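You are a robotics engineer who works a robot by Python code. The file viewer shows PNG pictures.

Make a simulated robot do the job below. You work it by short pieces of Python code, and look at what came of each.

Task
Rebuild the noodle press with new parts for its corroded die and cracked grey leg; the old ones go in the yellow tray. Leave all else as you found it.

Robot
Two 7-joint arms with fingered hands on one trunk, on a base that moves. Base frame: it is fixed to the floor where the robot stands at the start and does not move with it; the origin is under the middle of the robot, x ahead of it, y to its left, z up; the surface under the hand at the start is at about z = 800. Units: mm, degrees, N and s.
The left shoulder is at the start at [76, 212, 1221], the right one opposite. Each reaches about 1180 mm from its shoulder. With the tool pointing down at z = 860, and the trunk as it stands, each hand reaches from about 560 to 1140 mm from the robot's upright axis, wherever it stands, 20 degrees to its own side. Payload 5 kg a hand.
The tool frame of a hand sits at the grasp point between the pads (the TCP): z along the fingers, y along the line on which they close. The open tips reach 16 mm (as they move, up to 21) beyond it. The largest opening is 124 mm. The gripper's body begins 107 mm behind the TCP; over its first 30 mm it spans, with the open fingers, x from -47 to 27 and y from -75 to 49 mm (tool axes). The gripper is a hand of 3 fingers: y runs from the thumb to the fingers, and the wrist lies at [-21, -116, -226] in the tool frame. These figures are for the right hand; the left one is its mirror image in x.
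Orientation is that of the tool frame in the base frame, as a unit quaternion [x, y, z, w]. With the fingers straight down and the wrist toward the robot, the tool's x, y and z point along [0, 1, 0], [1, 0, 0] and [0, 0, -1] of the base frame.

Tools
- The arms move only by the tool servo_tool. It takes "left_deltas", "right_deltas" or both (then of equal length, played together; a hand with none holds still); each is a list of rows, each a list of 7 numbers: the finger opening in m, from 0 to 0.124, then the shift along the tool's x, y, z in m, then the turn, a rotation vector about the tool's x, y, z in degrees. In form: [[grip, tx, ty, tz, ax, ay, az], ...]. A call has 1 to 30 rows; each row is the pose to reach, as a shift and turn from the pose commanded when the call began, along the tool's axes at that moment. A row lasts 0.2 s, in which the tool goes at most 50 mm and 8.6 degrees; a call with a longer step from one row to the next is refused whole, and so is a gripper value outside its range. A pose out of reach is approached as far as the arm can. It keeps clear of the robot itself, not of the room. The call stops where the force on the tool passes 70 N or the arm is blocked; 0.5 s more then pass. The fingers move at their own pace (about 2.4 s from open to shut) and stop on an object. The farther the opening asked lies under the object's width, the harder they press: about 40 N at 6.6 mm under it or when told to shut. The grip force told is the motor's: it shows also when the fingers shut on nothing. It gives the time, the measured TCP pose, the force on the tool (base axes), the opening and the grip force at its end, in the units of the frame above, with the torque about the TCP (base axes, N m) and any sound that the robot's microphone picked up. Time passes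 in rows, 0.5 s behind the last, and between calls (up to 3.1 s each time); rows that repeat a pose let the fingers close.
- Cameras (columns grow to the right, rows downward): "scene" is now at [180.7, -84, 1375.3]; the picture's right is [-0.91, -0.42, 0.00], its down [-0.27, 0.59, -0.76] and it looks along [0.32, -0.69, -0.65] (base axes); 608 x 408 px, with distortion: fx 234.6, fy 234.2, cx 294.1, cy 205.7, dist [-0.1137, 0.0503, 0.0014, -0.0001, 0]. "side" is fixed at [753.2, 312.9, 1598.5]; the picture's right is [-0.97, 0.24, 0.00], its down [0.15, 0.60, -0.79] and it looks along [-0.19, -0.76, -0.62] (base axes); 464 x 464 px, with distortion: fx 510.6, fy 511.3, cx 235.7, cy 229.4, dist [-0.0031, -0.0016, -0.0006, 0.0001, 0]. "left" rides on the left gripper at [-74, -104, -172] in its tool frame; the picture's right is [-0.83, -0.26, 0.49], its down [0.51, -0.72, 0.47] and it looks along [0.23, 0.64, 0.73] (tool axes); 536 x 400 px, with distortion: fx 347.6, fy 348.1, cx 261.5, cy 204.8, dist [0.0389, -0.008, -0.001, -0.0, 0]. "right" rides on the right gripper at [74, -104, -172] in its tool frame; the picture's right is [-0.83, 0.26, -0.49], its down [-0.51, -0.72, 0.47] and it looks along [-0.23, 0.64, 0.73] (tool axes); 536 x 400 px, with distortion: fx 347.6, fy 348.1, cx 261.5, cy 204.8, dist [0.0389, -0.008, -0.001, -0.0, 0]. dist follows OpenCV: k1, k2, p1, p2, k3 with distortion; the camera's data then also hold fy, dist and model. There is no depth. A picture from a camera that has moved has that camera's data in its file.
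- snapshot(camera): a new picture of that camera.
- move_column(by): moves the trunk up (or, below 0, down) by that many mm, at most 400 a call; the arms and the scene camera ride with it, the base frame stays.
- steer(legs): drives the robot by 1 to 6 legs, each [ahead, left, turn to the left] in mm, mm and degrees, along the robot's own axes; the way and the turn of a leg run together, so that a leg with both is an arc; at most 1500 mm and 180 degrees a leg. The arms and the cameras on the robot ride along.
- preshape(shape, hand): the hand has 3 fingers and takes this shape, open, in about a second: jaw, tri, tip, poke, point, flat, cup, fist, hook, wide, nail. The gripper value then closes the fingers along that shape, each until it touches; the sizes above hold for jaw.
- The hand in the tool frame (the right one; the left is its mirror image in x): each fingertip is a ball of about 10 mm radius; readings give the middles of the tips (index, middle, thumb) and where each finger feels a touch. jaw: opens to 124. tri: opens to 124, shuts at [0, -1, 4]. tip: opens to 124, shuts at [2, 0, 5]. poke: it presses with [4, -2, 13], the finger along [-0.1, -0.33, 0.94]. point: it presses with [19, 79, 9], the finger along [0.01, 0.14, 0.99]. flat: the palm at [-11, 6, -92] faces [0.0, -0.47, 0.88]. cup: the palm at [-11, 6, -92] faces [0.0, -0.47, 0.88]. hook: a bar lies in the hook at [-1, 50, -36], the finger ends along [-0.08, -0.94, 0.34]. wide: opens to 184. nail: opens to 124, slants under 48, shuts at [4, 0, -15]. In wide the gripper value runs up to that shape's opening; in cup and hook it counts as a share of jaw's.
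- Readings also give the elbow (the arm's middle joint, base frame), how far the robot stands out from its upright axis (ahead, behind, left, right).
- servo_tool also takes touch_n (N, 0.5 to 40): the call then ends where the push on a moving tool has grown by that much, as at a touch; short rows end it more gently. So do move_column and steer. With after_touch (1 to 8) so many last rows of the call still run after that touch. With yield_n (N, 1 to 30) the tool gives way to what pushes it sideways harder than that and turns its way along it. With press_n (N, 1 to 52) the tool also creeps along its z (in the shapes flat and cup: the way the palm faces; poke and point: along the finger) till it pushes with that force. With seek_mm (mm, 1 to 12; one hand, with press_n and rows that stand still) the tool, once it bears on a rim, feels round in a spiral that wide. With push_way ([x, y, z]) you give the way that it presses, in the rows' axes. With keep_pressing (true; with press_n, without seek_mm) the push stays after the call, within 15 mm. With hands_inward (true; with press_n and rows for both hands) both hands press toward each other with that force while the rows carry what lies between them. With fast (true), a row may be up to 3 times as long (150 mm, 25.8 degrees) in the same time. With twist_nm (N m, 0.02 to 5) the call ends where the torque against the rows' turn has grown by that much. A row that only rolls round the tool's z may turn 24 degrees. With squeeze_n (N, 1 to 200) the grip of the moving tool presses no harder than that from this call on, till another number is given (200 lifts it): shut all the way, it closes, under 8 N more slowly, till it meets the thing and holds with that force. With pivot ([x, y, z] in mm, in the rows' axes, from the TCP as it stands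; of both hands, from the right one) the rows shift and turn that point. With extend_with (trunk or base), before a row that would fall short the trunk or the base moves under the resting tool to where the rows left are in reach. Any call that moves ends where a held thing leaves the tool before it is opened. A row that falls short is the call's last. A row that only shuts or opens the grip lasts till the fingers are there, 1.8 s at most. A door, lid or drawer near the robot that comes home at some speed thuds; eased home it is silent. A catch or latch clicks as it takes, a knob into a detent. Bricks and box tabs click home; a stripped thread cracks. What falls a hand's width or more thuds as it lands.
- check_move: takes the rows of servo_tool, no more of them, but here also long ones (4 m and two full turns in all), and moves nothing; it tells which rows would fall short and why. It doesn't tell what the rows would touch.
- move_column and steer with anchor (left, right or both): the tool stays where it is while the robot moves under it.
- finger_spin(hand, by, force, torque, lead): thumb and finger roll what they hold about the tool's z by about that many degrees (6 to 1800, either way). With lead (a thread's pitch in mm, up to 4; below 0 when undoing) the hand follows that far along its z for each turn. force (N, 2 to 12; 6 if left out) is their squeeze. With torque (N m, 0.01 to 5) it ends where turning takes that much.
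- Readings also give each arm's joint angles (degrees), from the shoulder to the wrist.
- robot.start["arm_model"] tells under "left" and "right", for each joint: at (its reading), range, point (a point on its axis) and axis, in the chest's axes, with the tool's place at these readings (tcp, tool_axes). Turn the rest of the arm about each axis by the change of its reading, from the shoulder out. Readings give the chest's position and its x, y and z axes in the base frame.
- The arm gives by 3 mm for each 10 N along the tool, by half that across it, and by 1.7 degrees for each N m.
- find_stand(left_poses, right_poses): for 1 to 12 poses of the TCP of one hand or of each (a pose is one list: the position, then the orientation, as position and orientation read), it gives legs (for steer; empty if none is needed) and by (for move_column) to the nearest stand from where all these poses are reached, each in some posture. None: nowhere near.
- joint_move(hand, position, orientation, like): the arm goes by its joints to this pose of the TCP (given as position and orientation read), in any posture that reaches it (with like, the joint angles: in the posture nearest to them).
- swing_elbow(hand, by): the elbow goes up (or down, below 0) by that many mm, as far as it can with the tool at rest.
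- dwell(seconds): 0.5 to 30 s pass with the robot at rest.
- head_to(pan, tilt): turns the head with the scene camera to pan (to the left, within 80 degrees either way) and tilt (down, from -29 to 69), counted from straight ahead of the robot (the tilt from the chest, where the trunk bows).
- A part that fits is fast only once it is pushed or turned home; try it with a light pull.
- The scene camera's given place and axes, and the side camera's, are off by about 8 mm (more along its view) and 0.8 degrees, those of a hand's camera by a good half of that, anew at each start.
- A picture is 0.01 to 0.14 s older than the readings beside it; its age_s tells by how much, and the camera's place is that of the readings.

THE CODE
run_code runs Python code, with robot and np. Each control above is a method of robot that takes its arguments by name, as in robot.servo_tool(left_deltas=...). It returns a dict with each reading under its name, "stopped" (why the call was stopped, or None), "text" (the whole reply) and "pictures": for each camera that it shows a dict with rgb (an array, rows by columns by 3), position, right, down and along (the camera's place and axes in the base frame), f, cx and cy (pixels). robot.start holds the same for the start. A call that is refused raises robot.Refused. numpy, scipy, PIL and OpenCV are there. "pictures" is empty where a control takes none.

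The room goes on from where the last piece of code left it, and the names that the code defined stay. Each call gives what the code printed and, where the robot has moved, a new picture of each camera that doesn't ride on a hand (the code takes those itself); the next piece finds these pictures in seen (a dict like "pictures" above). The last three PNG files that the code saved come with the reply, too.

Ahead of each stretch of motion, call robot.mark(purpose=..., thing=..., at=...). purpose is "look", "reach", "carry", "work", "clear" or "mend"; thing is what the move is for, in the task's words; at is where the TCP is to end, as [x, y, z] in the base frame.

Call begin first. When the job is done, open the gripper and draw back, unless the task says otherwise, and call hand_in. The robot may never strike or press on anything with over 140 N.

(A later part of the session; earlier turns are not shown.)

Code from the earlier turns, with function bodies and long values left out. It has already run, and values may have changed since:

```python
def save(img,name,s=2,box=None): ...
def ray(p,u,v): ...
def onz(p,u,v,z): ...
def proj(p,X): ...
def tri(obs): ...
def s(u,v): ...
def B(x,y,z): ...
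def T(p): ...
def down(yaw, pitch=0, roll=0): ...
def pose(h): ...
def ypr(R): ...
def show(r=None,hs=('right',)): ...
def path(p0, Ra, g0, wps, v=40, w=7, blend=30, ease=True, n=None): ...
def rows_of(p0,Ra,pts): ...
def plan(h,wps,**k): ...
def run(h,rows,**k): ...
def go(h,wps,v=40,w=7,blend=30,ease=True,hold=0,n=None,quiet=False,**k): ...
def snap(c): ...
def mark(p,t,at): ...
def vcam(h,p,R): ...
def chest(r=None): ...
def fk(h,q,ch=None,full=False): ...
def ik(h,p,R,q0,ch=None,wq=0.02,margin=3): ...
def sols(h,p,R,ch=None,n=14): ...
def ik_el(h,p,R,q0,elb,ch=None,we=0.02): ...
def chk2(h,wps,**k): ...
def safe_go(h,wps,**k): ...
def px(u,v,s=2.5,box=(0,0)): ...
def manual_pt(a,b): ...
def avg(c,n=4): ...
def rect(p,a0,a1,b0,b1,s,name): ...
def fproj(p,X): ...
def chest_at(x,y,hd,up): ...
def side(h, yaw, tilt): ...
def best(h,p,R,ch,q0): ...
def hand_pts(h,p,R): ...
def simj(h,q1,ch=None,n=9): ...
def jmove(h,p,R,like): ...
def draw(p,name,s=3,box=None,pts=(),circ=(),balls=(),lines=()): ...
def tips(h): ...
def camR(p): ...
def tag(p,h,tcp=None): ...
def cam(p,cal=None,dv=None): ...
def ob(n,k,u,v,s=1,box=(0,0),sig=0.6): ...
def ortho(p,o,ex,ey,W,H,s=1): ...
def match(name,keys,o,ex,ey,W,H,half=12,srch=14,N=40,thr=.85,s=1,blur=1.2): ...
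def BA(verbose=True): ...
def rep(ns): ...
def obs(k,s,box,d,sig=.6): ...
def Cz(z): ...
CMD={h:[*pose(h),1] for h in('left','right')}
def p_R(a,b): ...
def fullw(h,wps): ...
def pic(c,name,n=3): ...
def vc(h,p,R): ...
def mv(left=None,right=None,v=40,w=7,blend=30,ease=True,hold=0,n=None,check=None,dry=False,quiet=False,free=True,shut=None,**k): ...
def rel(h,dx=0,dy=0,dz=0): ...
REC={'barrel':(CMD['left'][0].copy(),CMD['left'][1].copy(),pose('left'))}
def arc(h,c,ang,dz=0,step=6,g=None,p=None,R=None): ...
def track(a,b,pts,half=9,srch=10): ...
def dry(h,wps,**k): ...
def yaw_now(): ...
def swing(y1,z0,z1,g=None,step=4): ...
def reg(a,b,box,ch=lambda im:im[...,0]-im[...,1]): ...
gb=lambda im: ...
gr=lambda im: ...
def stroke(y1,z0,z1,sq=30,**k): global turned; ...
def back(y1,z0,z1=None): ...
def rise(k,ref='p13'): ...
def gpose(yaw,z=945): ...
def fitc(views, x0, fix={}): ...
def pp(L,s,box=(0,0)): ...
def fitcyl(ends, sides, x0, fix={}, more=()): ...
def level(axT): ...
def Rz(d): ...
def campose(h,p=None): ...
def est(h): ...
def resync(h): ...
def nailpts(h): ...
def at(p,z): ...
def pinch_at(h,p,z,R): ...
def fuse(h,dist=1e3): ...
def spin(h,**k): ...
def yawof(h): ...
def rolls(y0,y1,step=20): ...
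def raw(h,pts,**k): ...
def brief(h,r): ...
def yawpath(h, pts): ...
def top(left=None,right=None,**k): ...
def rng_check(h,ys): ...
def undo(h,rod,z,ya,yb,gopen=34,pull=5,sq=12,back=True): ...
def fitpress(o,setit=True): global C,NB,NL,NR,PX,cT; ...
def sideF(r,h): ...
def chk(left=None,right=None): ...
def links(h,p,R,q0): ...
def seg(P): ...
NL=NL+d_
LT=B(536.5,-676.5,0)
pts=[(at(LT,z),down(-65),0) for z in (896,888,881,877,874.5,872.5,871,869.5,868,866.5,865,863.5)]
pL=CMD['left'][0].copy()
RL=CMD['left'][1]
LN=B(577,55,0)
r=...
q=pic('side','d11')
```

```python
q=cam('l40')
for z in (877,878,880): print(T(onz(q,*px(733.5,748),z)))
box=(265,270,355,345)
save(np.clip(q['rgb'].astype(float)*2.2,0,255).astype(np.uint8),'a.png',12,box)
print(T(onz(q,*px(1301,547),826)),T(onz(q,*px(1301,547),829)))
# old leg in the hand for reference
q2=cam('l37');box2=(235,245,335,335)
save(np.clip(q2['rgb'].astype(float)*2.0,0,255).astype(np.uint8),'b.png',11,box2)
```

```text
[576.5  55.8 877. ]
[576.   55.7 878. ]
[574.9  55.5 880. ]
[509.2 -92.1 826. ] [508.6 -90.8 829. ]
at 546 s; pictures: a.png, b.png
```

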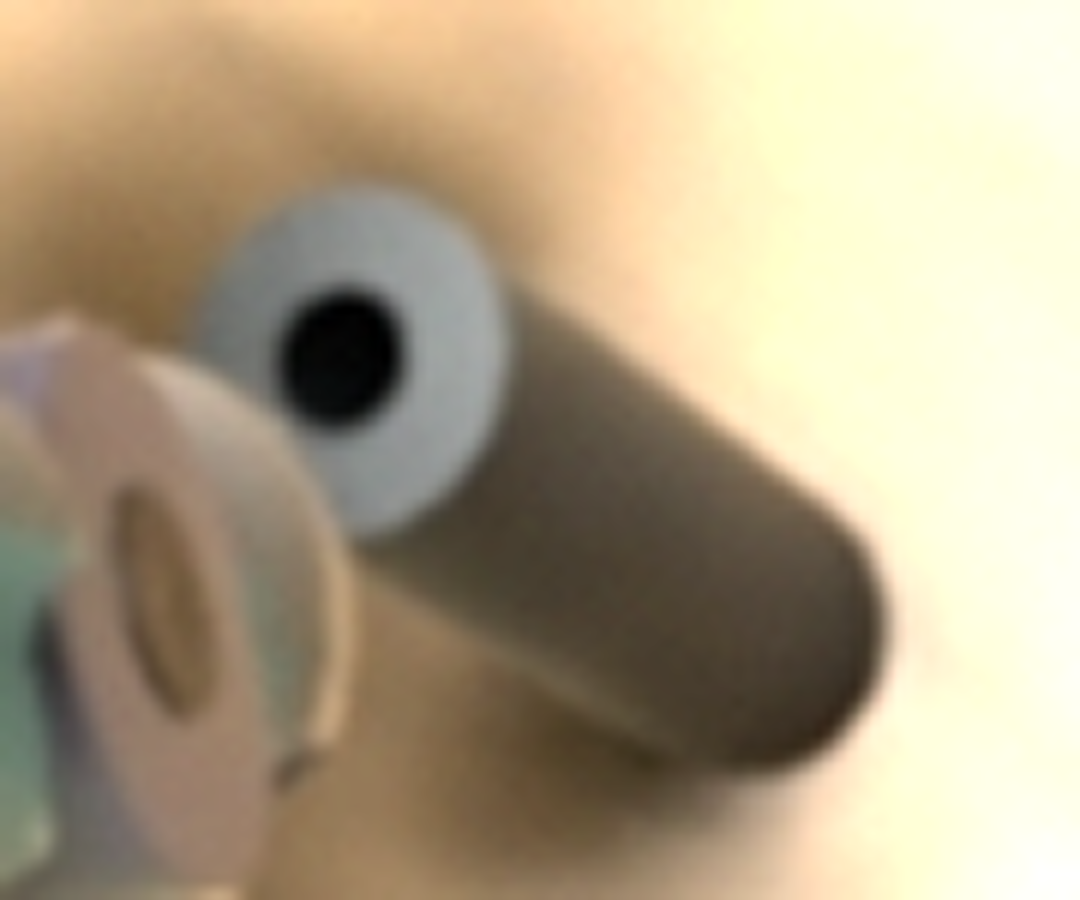

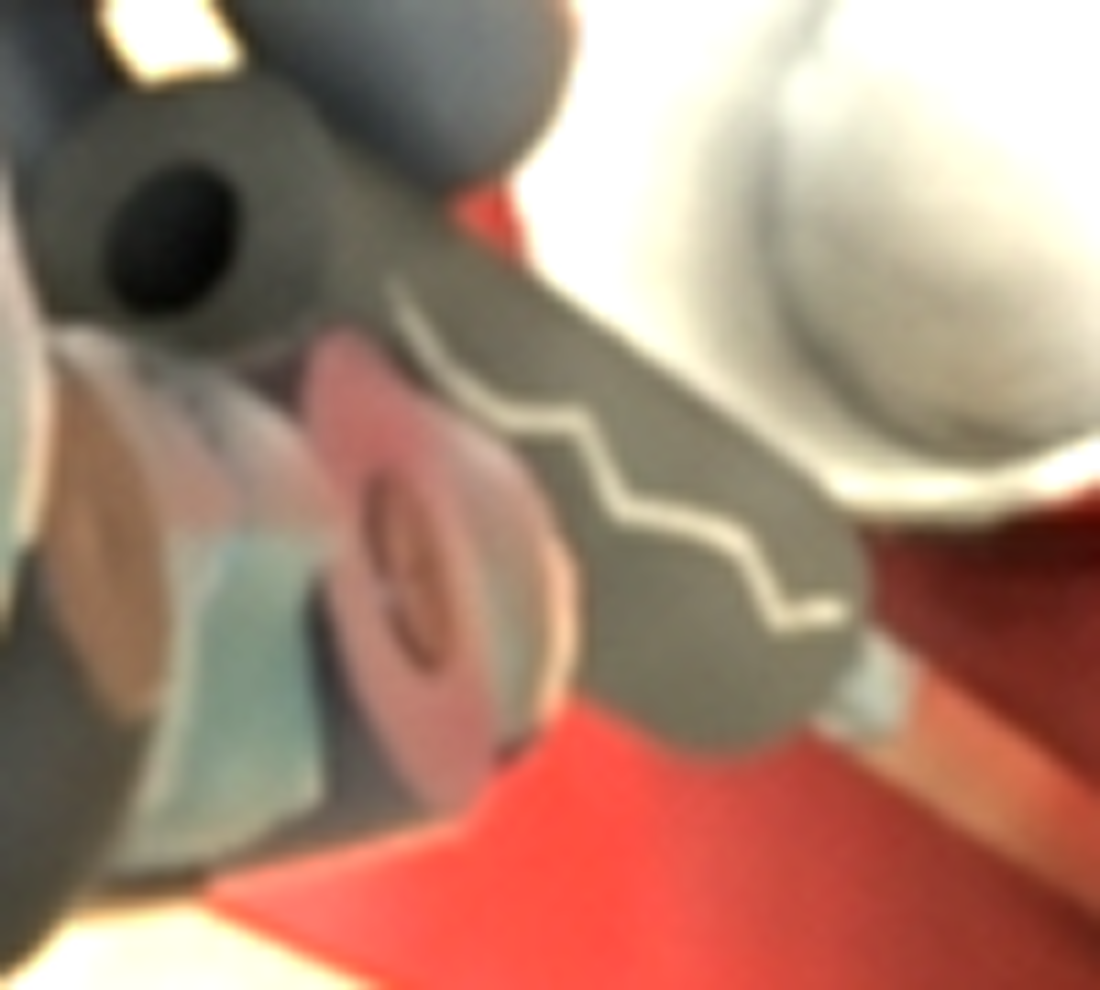

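```python
LN=B(576.4,55.7,0)
mark('reach','new leg',at(LN,870))
r=top(left=[(at(LN,900),-25,36),(at(LN,870),-25,34)],v=16,touch_n=5,quiet=True);brief('left',r)
if not r['stopped']:
    P_=CMD['left'][:2]
    r=raw('left',[(*P_,34),(*P_,0),(*P_,0),(*P_,0),(*P_,0)],squeeze_n=12);show(r,('left',));print(r['left_fingertips'])
q=pic('left','l41');save(np.clip(q['rgb'].astype(float)*2.0,0,255).astype(np.uint8),'b.png',11,box2)
print(T(est('left')[0]),T(CMD['left'][0]))
```

```text
left T [576.   55.4 871.7] yaw -24.9 mF [-0.6  0.8  0.1] tq [0.02, 0.01, 0.0] gap 34.3 t 549.3 None []
left T [575.9  55.4 871.7] ypr [-24.9  -0.3  -0.1] F_T [ 0.1 -0.2  0.1] tq [0.0, 0.0, 0.03] gap 9.4 gf 10.6 q [74.2, 73.9, -86.6, 121.1, 39.0, -43.3, 49.6] elbT [ 233.9  458.6 1247.2]
time_s: 551.1 | left_mean force: [0.07, 0.11, 0.06] | left_touch: [[-6.5, 5.9, 5.3], [7.0, 7.4, 4.8], [-0.3, -8.9, 3.7]] | right_mean force: [0.03, 0.01, -1.54] | right_touch: [[10.0, 25.8, 5.3], [-10.8, 34.3, 15.7], [0.7, -32.1, 4.7]] | left joints allow a turn about the tool's z of: [210.0, -130.0]
[[-13.1, 11.2, 5.5], [13.3, 14.5, 5.1], [0.1, -16.6, 3.5]]
[575.7  55.1 871.5] [576.1  55.4 870.7]
at 551 s; pictures: scene, side, b.png
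```

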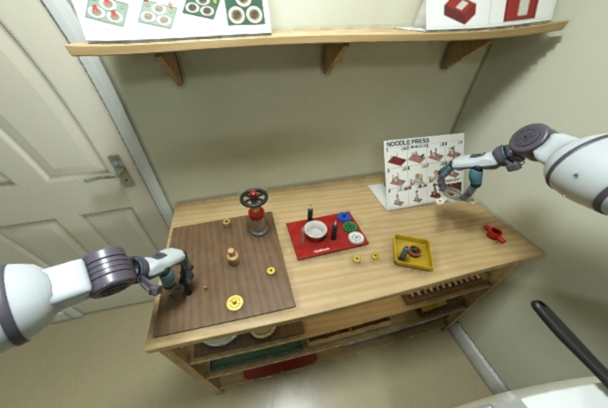

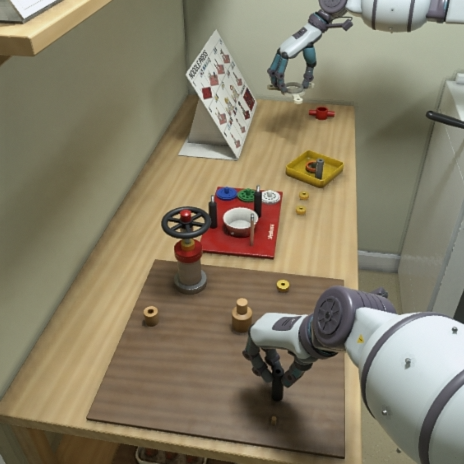

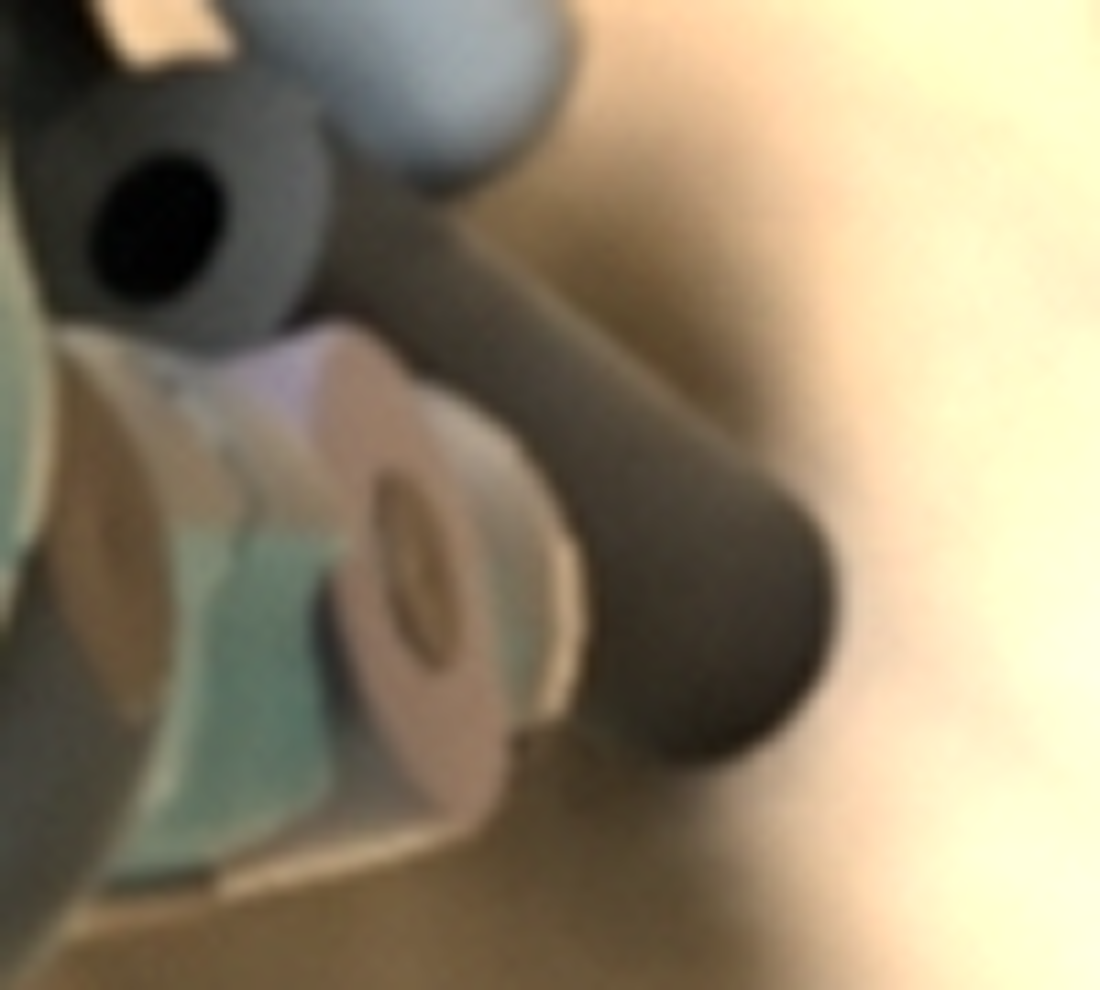

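```python
P0=REC['leg'][0]
mark('carry','new leg',at(P0,982))
r=mv(left=[(rel('left',dz=30),None,0)],v=10,touch_n=6,quiet=True,ease=False);brief('left',r)
if not r['stopped']:
    r=top(left=[(rel('left',dz=45),-25,0),(B(600,-120,985),-33,0),(at(P0,996),-45,0),(at(P0,982),-45,0)],v=40,hold=1)
q=pic('left','l42');save(np.clip(q['rgb'].astype(float)*2.0,0,255).astype(np.uint8),'b.png',11,box2)
draw(q,'a.png',4,(180,180,420,400),pts=[NL])
print(T(est('left')[0]),T(CMD['left'][0]),r['left_fingertips'])
```

```text
left T [576.5  54.8 901.2] yaw -24.9 mF [0.1 1.2 0.4] tq [0.02, 0.0, 0.01] gap 9.7 t 552.8 None []
left T [ 679.4 -348.   981.1] ypr [-45.2  -0.    0. ] F_T [0.6 0.2 0.5] tq [0.0, -0.01, 0.0] gap 9.7 gf 11.9 q [90.7, 28.6, -84.9, 98.1, 54.4, -58.6, 37.8] elbT [ 477.3  172.  1220.4]
time_s: 556.3 | left_touch: [[-7.8, 4.8, 4.5], [7.1, 8.1, 4.6], [0.2, -9.2, 3.4]] | right_touch: [[10.3, 26.0, 4.8], [-10.5, 33.5, 15.7], [0.5, -32.3, 5.2]] | left joints allow a turn about the tool's z of: [190.0, -140.0]
[ 679.5 -348.1  981. ] [ 680.4 -347.2  981.9] [[-12.7, 10.9, 3.7], [11.5, 12.4, 4.9], [0.1, -16.6, 3.5]]
at 556 s; pictures: scene, side, b.png, a.png
```

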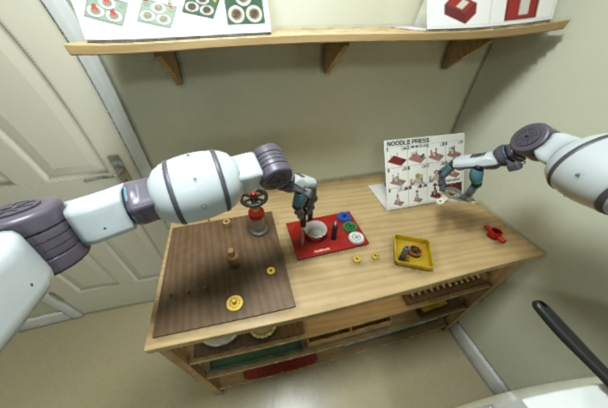

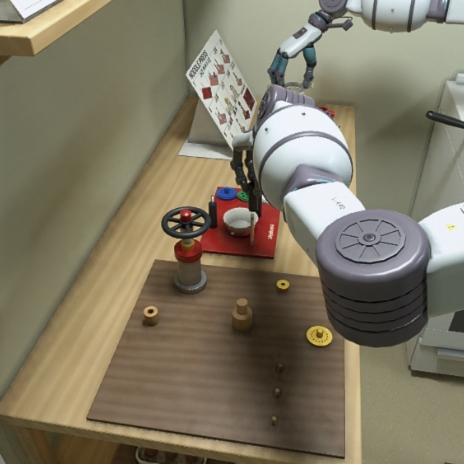

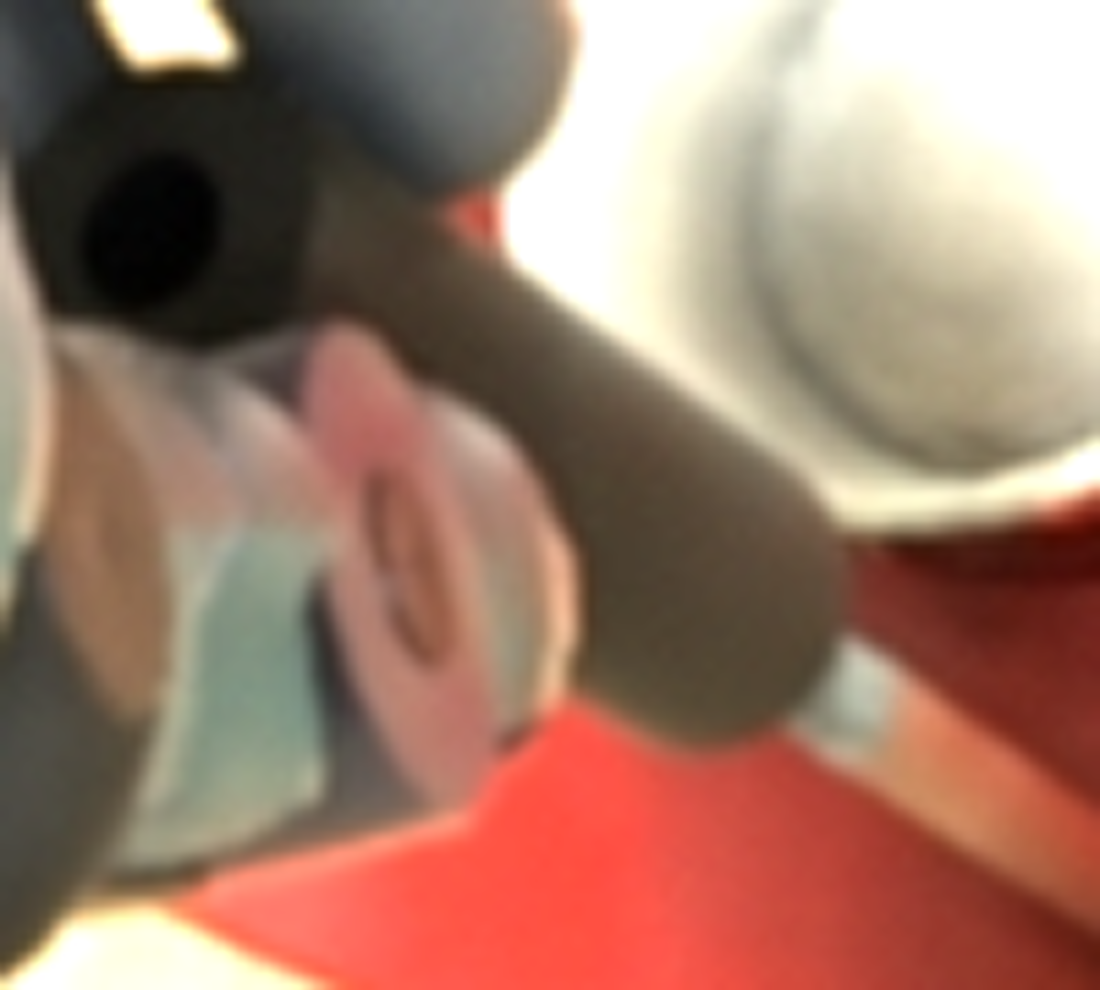

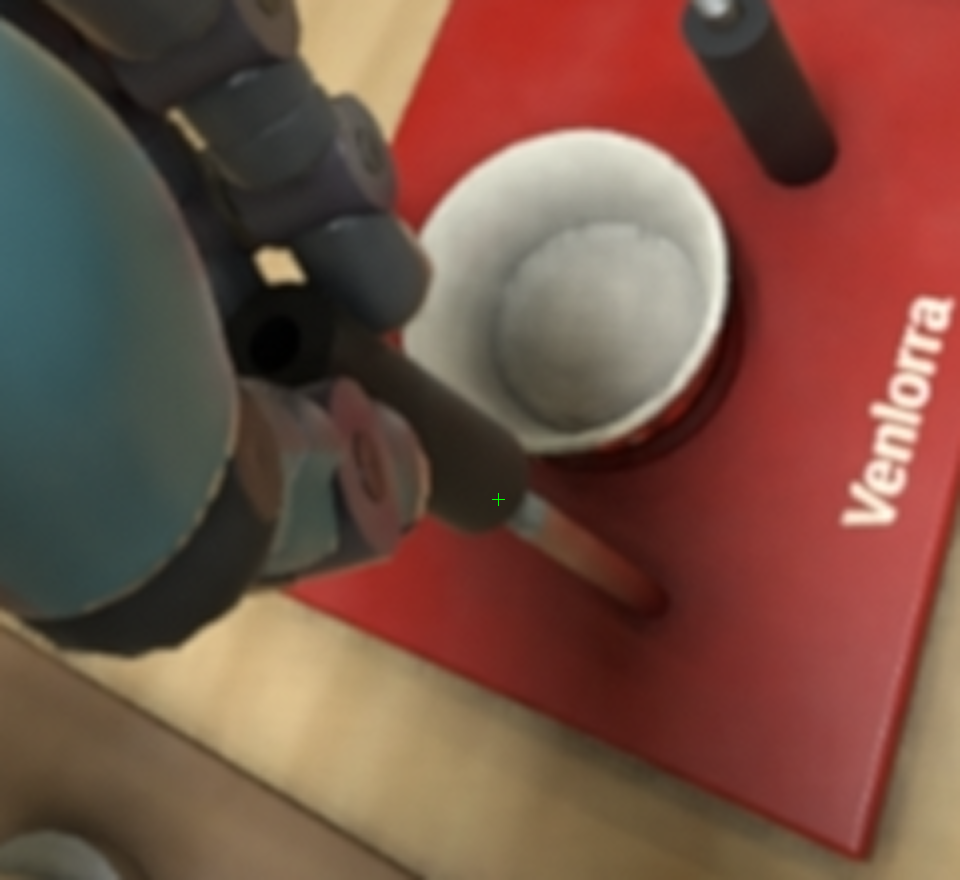

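```python
from scipy.ndimage import map_coordinates, gaussian_filter
def snap(q,pts,nrm,rng=2.0):
    im=gaussian_filter(q['rgb'].astype(float),(0.5,0.5,0));out=[]
    for p_,n_ in zip(pts,nrm):
        n_=np.array(n_,float);n_/=np.linalg.norm(n_);s=np.arange(-rng-.5,rng+.51,0.1);tg=np.array([-n_[1],n_[0]])
        prof=np.mean([np.stack([map_coordinates(im[...,c],[p_[1]+s*n_[1]+k*tg[1],p_[0]+s*n_[0]+k*tg[0]],order=3) for c in range(3)],1) for k in(-.7,0,.7)],0)
        g=np.linalg.norm(prof[10:]-prof[:-10],axis=1);out.append(p_+s[5:-5][g.argmax()]*n_)
    return out
def legfit(name,arcp,up,lo,hole,cen):
    q=cam(name);zt=q['Rt'][1][2]
    A=pp(arcp,11,box2);c_=np.array(px(*cen,11,box2));A=snap(q,A,[a-c_ for a in A],1.2)
    U=snap(q,pp(up,11,box2),[(.55,-.83)]*len(up),1.2);Lo=snap(q,pp(lo,11,box2),[(-.5,.86)]*len(lo),1.2)
    a=fitcyl([(q,A)],[(q,U+Lo)],[680,-347,zt-66,10,0,0],fix={'z':zt-66,'ax':0,'ay':0})
    print(name,'tcp',T(q['Rt'][1]),'top',T(onz(q,*px(*hole,11,box2),zt+8)))
    return a
a0=legfit('l37',[(862,550),(870,590),(800,725),(760,750),(720,757),(670,748)],[(540,283),(640,348),(740,418)],[(595,705),(630,727)],(173,238),(725,600))
a1=legfit('l42',[(843,565),(845,595),(770,727),(740,745),(700,751),(650,738)],[(520,272),(620,338),(720,410)],[(595,705),(620,722)],(151,230),(700,595))
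for nm,up,lo in[('l37',[(940,680),(1010,735),(1080,788)],[(880,780),(950,828),(1020,876)]),('l42',[(930,690),(1000,742),(1070,795)],[(870,782),(940,830),(1010,878)])]:
    q=cam(nm);U=snap(q,pp(up,11,box2),[(.6,-.8)]*3,1.5);Lo=snap(q,pp(lo,11,box2),[(-.55,.83)]*3,1.5)
    print([T(onz(q,*((u+l)/2),z)) for (u,l),z in zip(zip(U,Lo),(885,872,858))])
    print([round(float(np.linalg.norm(fproj(q,np.array([at(NL,z) for z in np.arange(810,906,.1)]))-(u+l)/2,axis=1).min()),2) for u,l in zip(U,Lo)])
```

```text
{'x': 680.2, 'y': -347.0, 'z': 917.3, 'r': 10.2, 'ax': 0.0, 'ay': 0.0} sd [0.3 0.1 0.1] rms 0.15
l37 tcp [ 679.9 -346.7  983.3] top [ 679.6 -346.4  991.3]
{'x': 680.9, 'y': -348.5, 'z': 915.0, 'r': 9.9, 'ax': 0.0, 'ay': 0.0} sd [0.3 0.1 0.1] rms 0.14
l42 tcp [ 679.5 -348.1  981. ] top [ 680.7 -347.9  989. ]
[array([ 679.7, -347.2,  885. ]), array([ 679., -347.,  872.]), array([ 678.3, -346.9,  858. ])]
[0.46, 0.42, 0.42]
[array([ 678.9, -347.3,  885. ]), array([ 678.3, -347.1,  872. ]), array([ 677.7, -346.9,  858. ])]
[0.78, 0.7, 0.57]
at 556 s; pictures: none, as the robot has not moved
```

```python
mark('carry','new leg',at(P0,877))
r=mv(left=[(rel('left',-1.5,0.7,-6),None,0)],v=4,hold=1,ease=False)
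q=pic('left','l43');save(np.clip(q['rgb'].astype(float)*2.0,0,255).astype(np.uint8),'b.png',11,box2)
a1=legfit('l43',[(843,565),(845,595),(770,727),(740,745),(700,751),(650,738)],[(520,272),(620,338),(720,410)],[(595,705),(620,722)],(151,230),(700,595))
print(T(est('left')[0]),T(CMD['left'][0]))
```

```text
Traceback (most recent call last):
  File "code26", line 29, in mv
    if free: fuse(h,dist[h])
             ~~~~^^^^^^^^^^^
  File "code72", line 3, in fuse
    p,R=est(h);c=CMD[h];k=0.15 if dist>90 else 0.45
        ~~~^^^
  File "code60", line 7, in est
    p,R=pose(h);pc,Rc=campose(h);return (p+pc)/2,Rc
                      ~~~~~~~^^^
  File "code60", line 3, in campose
    p=p or snap(h);R=camR(p)@MR[h].T;return p['position']-R@MP[h],R
           ~~~~^^^
TypeError: snap() missing 2 required positional arguments: 'pts' and 'nrm'
at 557 s; pictures: scene, side
```

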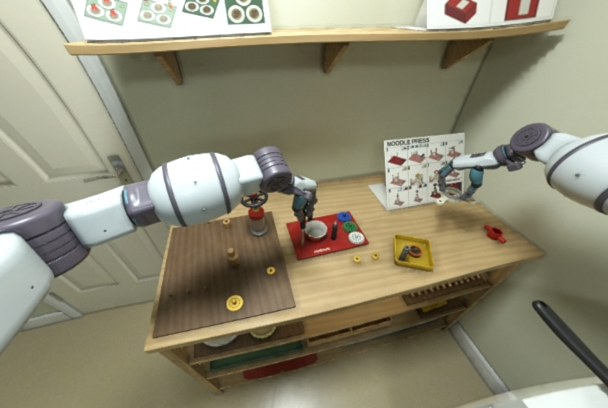

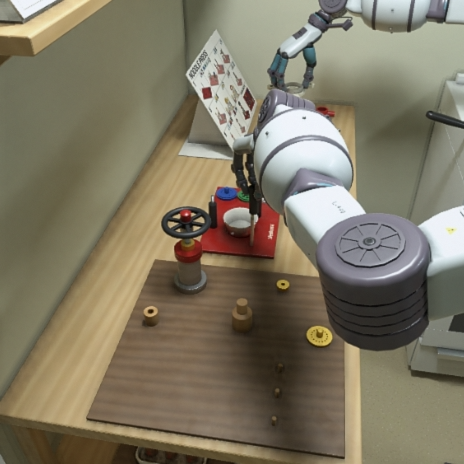

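```python
esnap=snap
def snap(c): 
    return robot.snapshot(camera=c)['pictures'][c]
def legfit(name,arcp,up,lo,hole,cen):
    q=cam(name);zt=q['Rt'][1][2]
    A=pp(arcp,11,box2);c_=np.array(px(*cen,11,box2));A=esnap(q,A,[a-c_ for a in A],1.2)
    U=esnap(q,pp(up,11,box2),[(.55,-.83)]*len(up),1.2);Lo=esnap(q,pp(lo,11,box2),[(-.5,.86)]*len(lo),1.2)
    a=fitcyl([(q,A)],[(q,U+Lo)],[680,-347,zt-66,10,0,0],fix={'z':zt-66,'ax':0,'ay':0})
    print(name,'tcp',T(q['Rt'][1]),'top',T(onz(q,*px(*hole,11,box2),zt+8)))
    return a
show(None,('left',))
q=pic('left','l43');save(np.clip(q['rgb'].astype(float)*2.0,0,255).astype(np.uint8),'b.png',11,box2)
a1=legfit('l43',[(843,565),(845,595),(770,727),(740,745),(700,751),(650,738)],[(520,272),(620,338),(720,410)],[(595,705),(620,722)],(151,230),(700,595))
print(T(est('left')[0]),T(CMD['left'][0]))
```

```text
left T [ 678.1 -346.7  974.3] ypr [-45.2  -0.    0. ] F_T [-0.8  0.6 -0.4] tq [0.0, 0.0, 0.01] gap 9.7 gf 12.3 q [90.2, 28.7, -85.0, 98.2, 53.8, -58.3, 38.0] elbT [ 476.9  172.1 1214.4]
time_s: 556.9 | left_touch: [[-7.1, 6.4, 4.4], [7.2, 8.0, 5.4], [-0.3, -8.9, 3.0]] | right_touch: [[10.4, 25.8, 5.4], [-10.4, 33.6, 16.5], [0.7, -31.9, 4.9]] | left joints allow a turn about the tool's z of: [190.0, -140.0]
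{'x': 679.4, 'y': -346.9, 'z': 908.3, 'r': 9.9, 'ax': 0.0, 'ay': 0.0} sd [0.3 0.1 0.1] rms 0.14
l43 tcp [ 678.1 -346.5  974.3] top [ 679.3 -346.3  982.3]
[ 678.1 -346.5  974.3] [ 678.9 -346.5  975.9]
at 557 s; pictures: b.png
```

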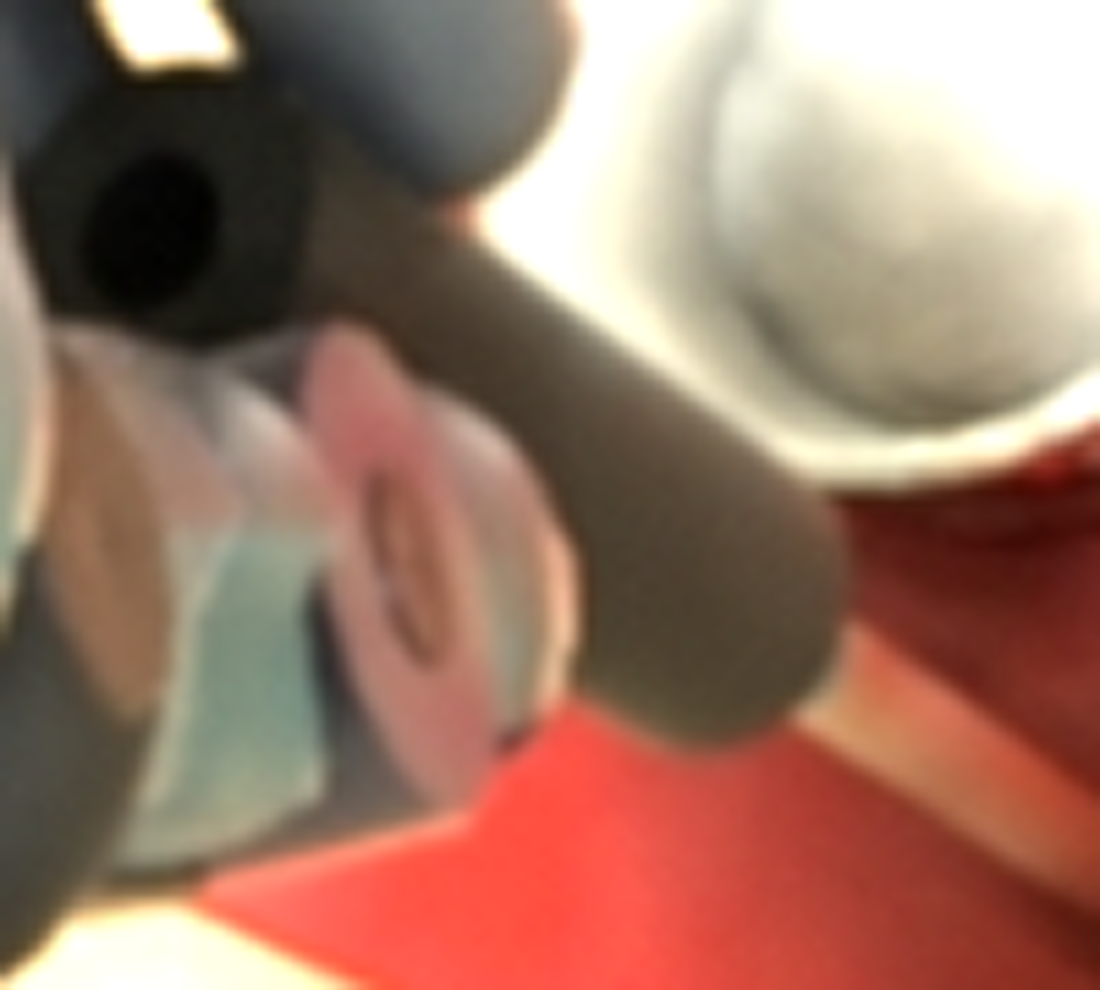

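```python
p_=rel('left',0.7,0,0);R_=CMD['left'][1];z0=p_[2]
zs=list(z0-np.array([1.5,3,4.5,6.5,9,12,16,21]))+list(np.arange(z0-26,885,-5.))+[883,881,879.5,878,876.5,875,873.5]
print(len(zs))
r=raw('left',[(at(p_,z),R_,0) for z in zs],touch_n=3.5);show(r,('left',))
q=pic('left','l44');save(np.clip(q['rgb'].astype(float)*1.6,0,255).astype(np.uint8),'b.png',4,(180,180,420,400))
```

```text
28
STOPPED: stopped in row 10 (left hand): the force on the tool changed by as much as was asked; the commanded pose now lies on the row's line, as far along as the tool got
left T [ 679.3 -346.9  953.6] ypr [-45.2   0.1  -0. ] F_T [ 0.8  0.1 -0.1] tq [-0.04, 0.0, 0.0] gap 9.8 gf 11.8 q [89.0, 28.5, -85.9, 97.2, 52.5, -56.7, 38.0] elbT [ 474.3  172.3 1208.4]
time_s: 559.5 | left_touch: [[-6.8, 5.2, 3.7], [7.2, 8.4, 5.1], [0.1, -9.1, 3.0]] | right_touch: [[10.7, 25.7, 4.5], [-6.8, 34.5, 15.7], [1.1, -31.6, 4.4]] | left joints allow a turn about the tool's z of: [190.0, -140.0] | stopped in row 10 (left hand): the force on the tool changed by as much as was asked; the commanded pose now lies on the row's line, as far along as the tool got
at 559 s; pictures: scene, side, b.png
```

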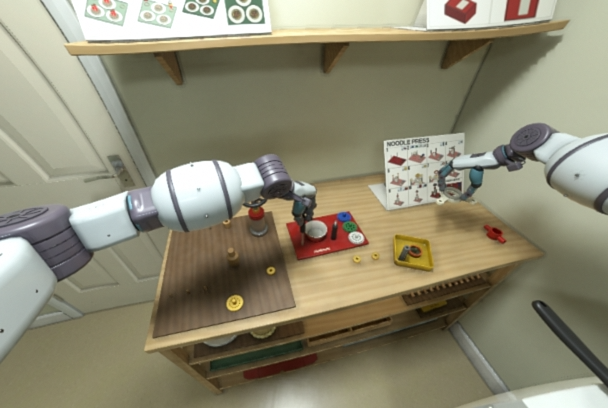

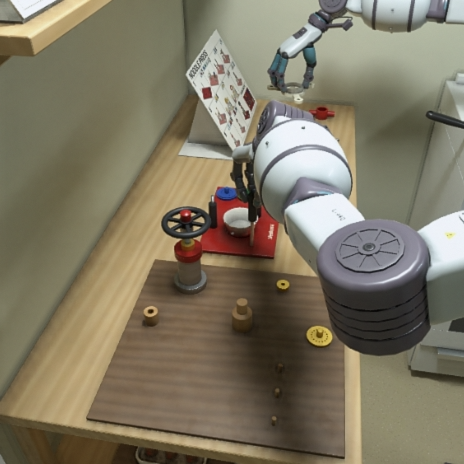

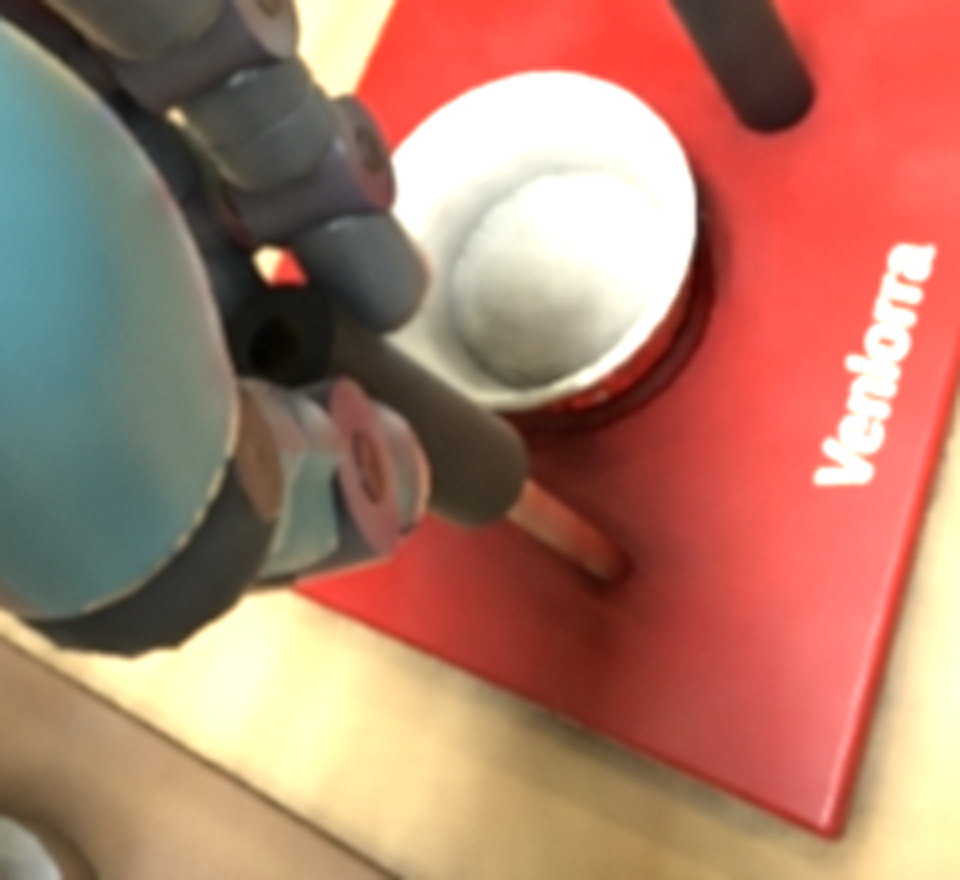

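```python
p_=rel('left',0.4,-0.4,0);R_=down(-45);z0=p_[2]
zs=[z0-3]+list(np.arange(z0-8,885,-5.))+[883,881,879.5,878,876.5,875,873.5]
r=raw('left',[(at(p_,z),R_,0) for z in zs],touch_n=5);show(r,('left',))
q=pic('left','l45');save(np.clip(q['rgb'].astype(float)*1.6,0,255).astype(np.uint8),'b.png',4,(180,180,420,400))
```

```text
STOPPED: stopped in row 3 (left hand): the force on the tool changed by as much as was asked; the commanded pose now lies on the row's line, as far along as the tool got
left T [ 678.7 -346.4  952.1] ypr [-44.7  -0.7   0. ] F_T [-0.5 -0.3 -0.5] tq [-0.01, -0.03, -0.04] gap 9.8 gf 11.9 q [88.9, 28.1, -85.8, 96.9, 52.6, -57.6, 38.3] elbT [ 477.5  169.4 1205.9]
time_s: 560.6 | left_touch: [[-7.2, 5.5, 4.3], [7.1, 7.1, 4.9], [0.4, -9.1, 2.7]] | right_touch: [[11.4, 26.2, 4.5], [-7.0, 35.0, 16.2], [0.5, -32.3, 5.2]] | left joints allow a turn about the tool's z of: [190.0, -150.0] | stopped in row 3 (left hand): the force on the tool changed by as much as was asked; the commanded pose now lies on the row's line, as far along as the tool got
at 561 s; pictures: scene, side, b.png
```

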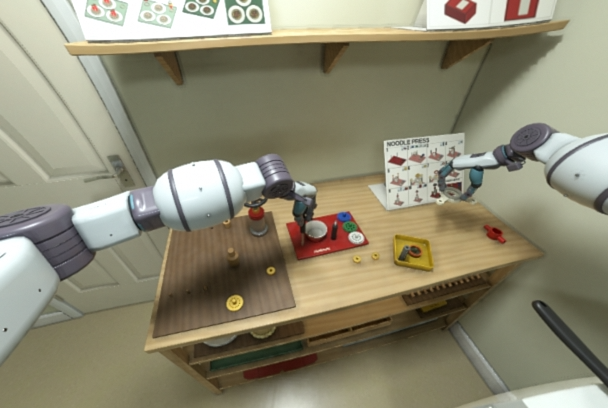

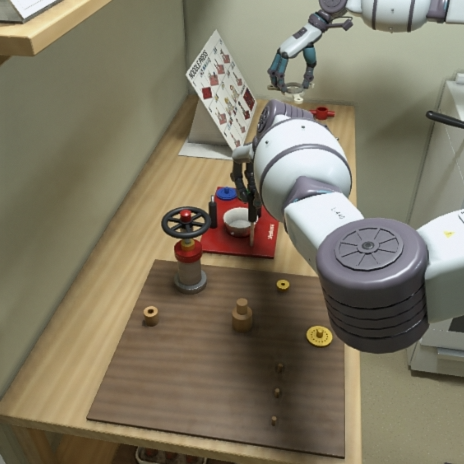

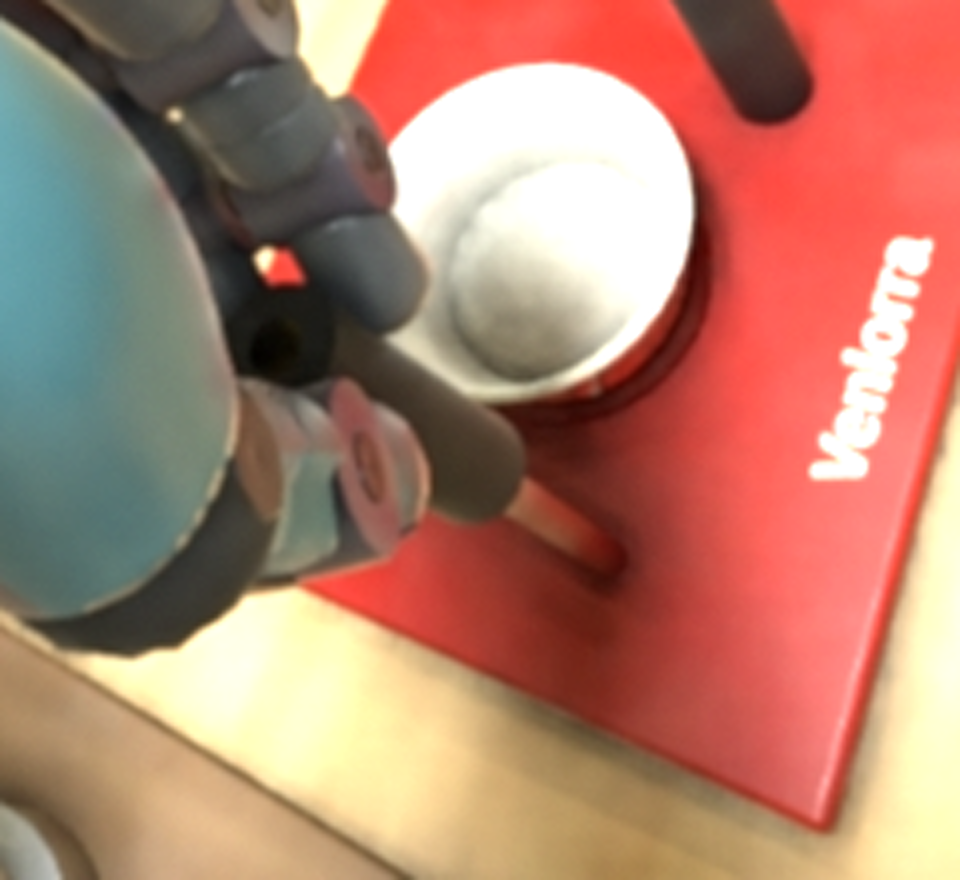

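```python
q=cam('l45');save(np.clip(q['rgb'].astype(float)*2.0,0,255).astype(np.uint8),'b.png',11,box2)
a1=legfit('l45',[(828,545),(830,575),(755,705),(725,722),(685,728),(640,716)],[(520,268),(620,332),(720,402)],[(595,692),(620,706)],(151,230),(688,572))
q=cam('l35');save(np.clip(q['rgb'].astype(float)*1.8,0,255).astype(np.uint8),'a.png',14,(315,115,385,175))
print(T(est('left')[0]),T(CMD['left'][0]),ypr(CMD['left'][1]))
```

```text
{'x': 681.4, 'y': -348.1, 'z': 886.7, 'r': 10.0, 'ax': 0.0, 'ay': 0.0} sd [0.3 0.1 0.1] rms 0.48
l45 tcp [ 678.8 -347.   952.7] top [ 680.1 -346.8  960.7]
[ 678.8 -347.   952.7] [ 678.8 -347.   952.7] [-44.8  -0.3   0.3]
at 561 s; pictures: b.png, a.png
```

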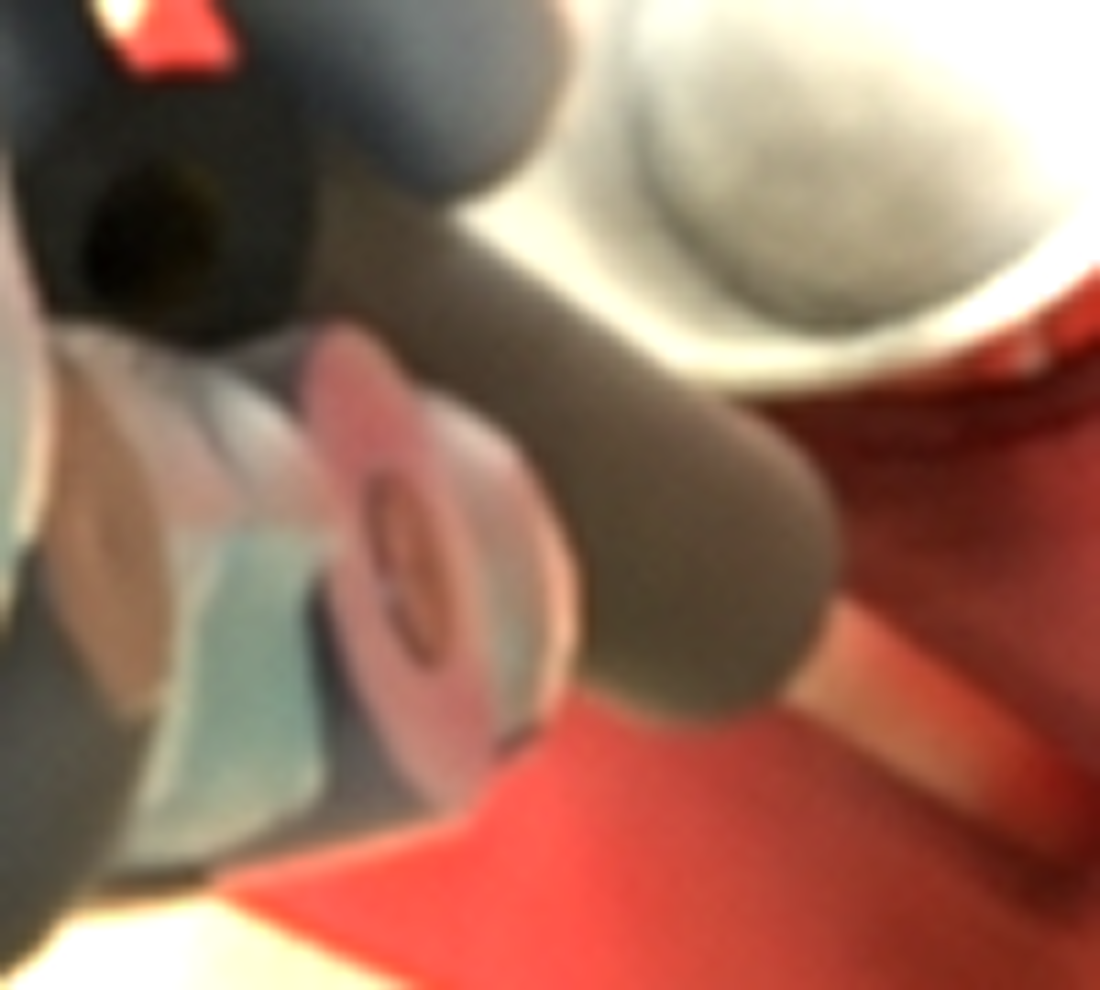

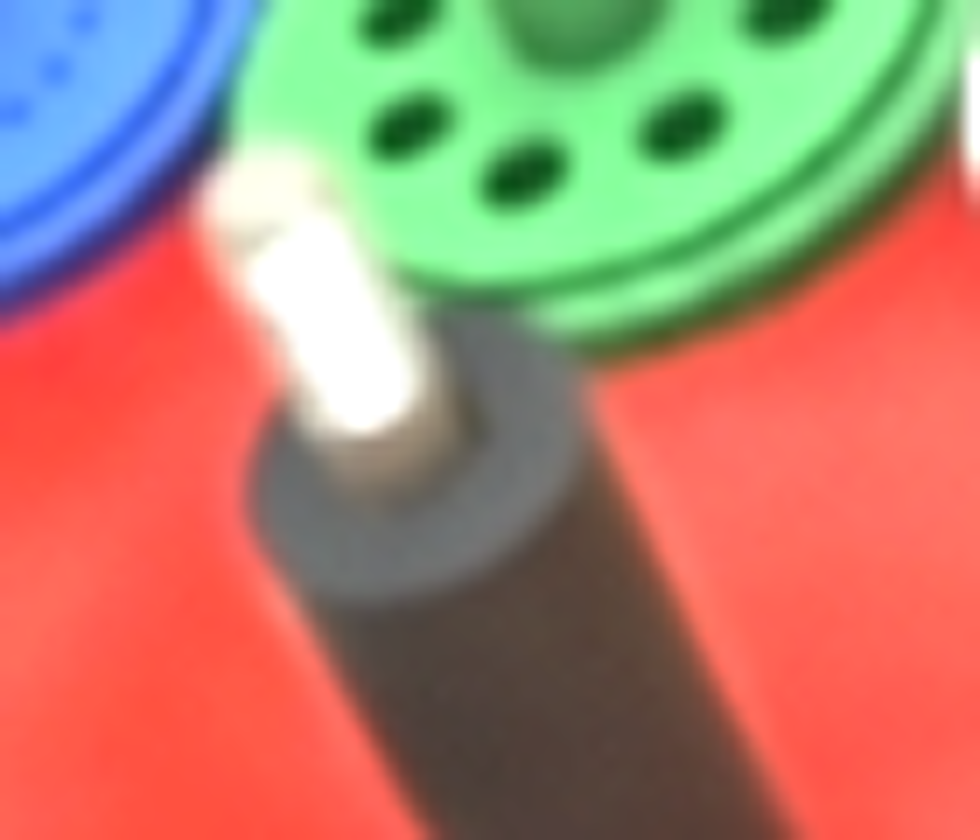

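```python
def rodfit(name,up,lo,foot):
    q=cam(name);U=esnap(q,pp(up,11,box2),[(.6,-.8)]*len(up),1.2);Lo=esnap(q,pp(lo,11,box2),[(-.55,.83)]*len(lo),1.2)
    a=fitcyl([],[(q,U+Lo)],[680,-347,811,4,0,0],fix={'z':811,'ax':0,'ay':0,'x':680.3});return a
rodfit('l45',[(860,608),(900,636),(940,665),(990,700)],[(800,716),(830,737),(870,765),(920,798)],None)
rodfit('l37',[(940,680),(1010,735),(1080,788)],[(880,780),(950,828),(1020,876)],None)
q=cam('l45')
A=pp([(828,545),(830,575),(790,470),(755,705),(725,722),(685,728),(640,716)],11,box2);c_=np.array(px(688,572,11,box2));A=esnap(q,A,[a-c_ for a in A],1.3)
print([((a-box2[:2]+.5)*11).round(0).tolist() for a in A])
print(fitc([(q,A)],[680,-347,886.7,10],fix={'z':886.7}))
# camera drift from base features tracked between l37 and l45
draw(q,'a.png',8,(270,270,410,400),circ=[(at(NL,811),4),(at(NL,886),4),(B(681.4,-348.1,886.7),10)])
draw(cam('l37'),'b.png',8,(270,270,410,400),circ=[(at(NL,811),4),(at(NL,886),4),(B(680.2,-347,917.3),10)])
```

```text
{'x': 680.3, 'y': -347.9, 'z': 811.0, 'r': 4.0, 'ax': 0.0, 'ay': 0.0} sd [0.1 0.1] rms 0.07
{'x': 680.3, 'y': -347.3, 'z': 811.0, 'r': 4.1, 'ax': 0.0, 'ay': 0.0} sd [0.2 0.2] rms 0.08
[[843.0, 543.0], [840.0, 576.0], [801.0, 460.0], [757.0, 708.0], [725.0, 722.0], [686.0, 718.0], [643.0, 710.0]]
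(array([ 681.4, -348.2,  886.7,   10. ]), 0.21)
at 561 s; pictures: a.png, b.png
```

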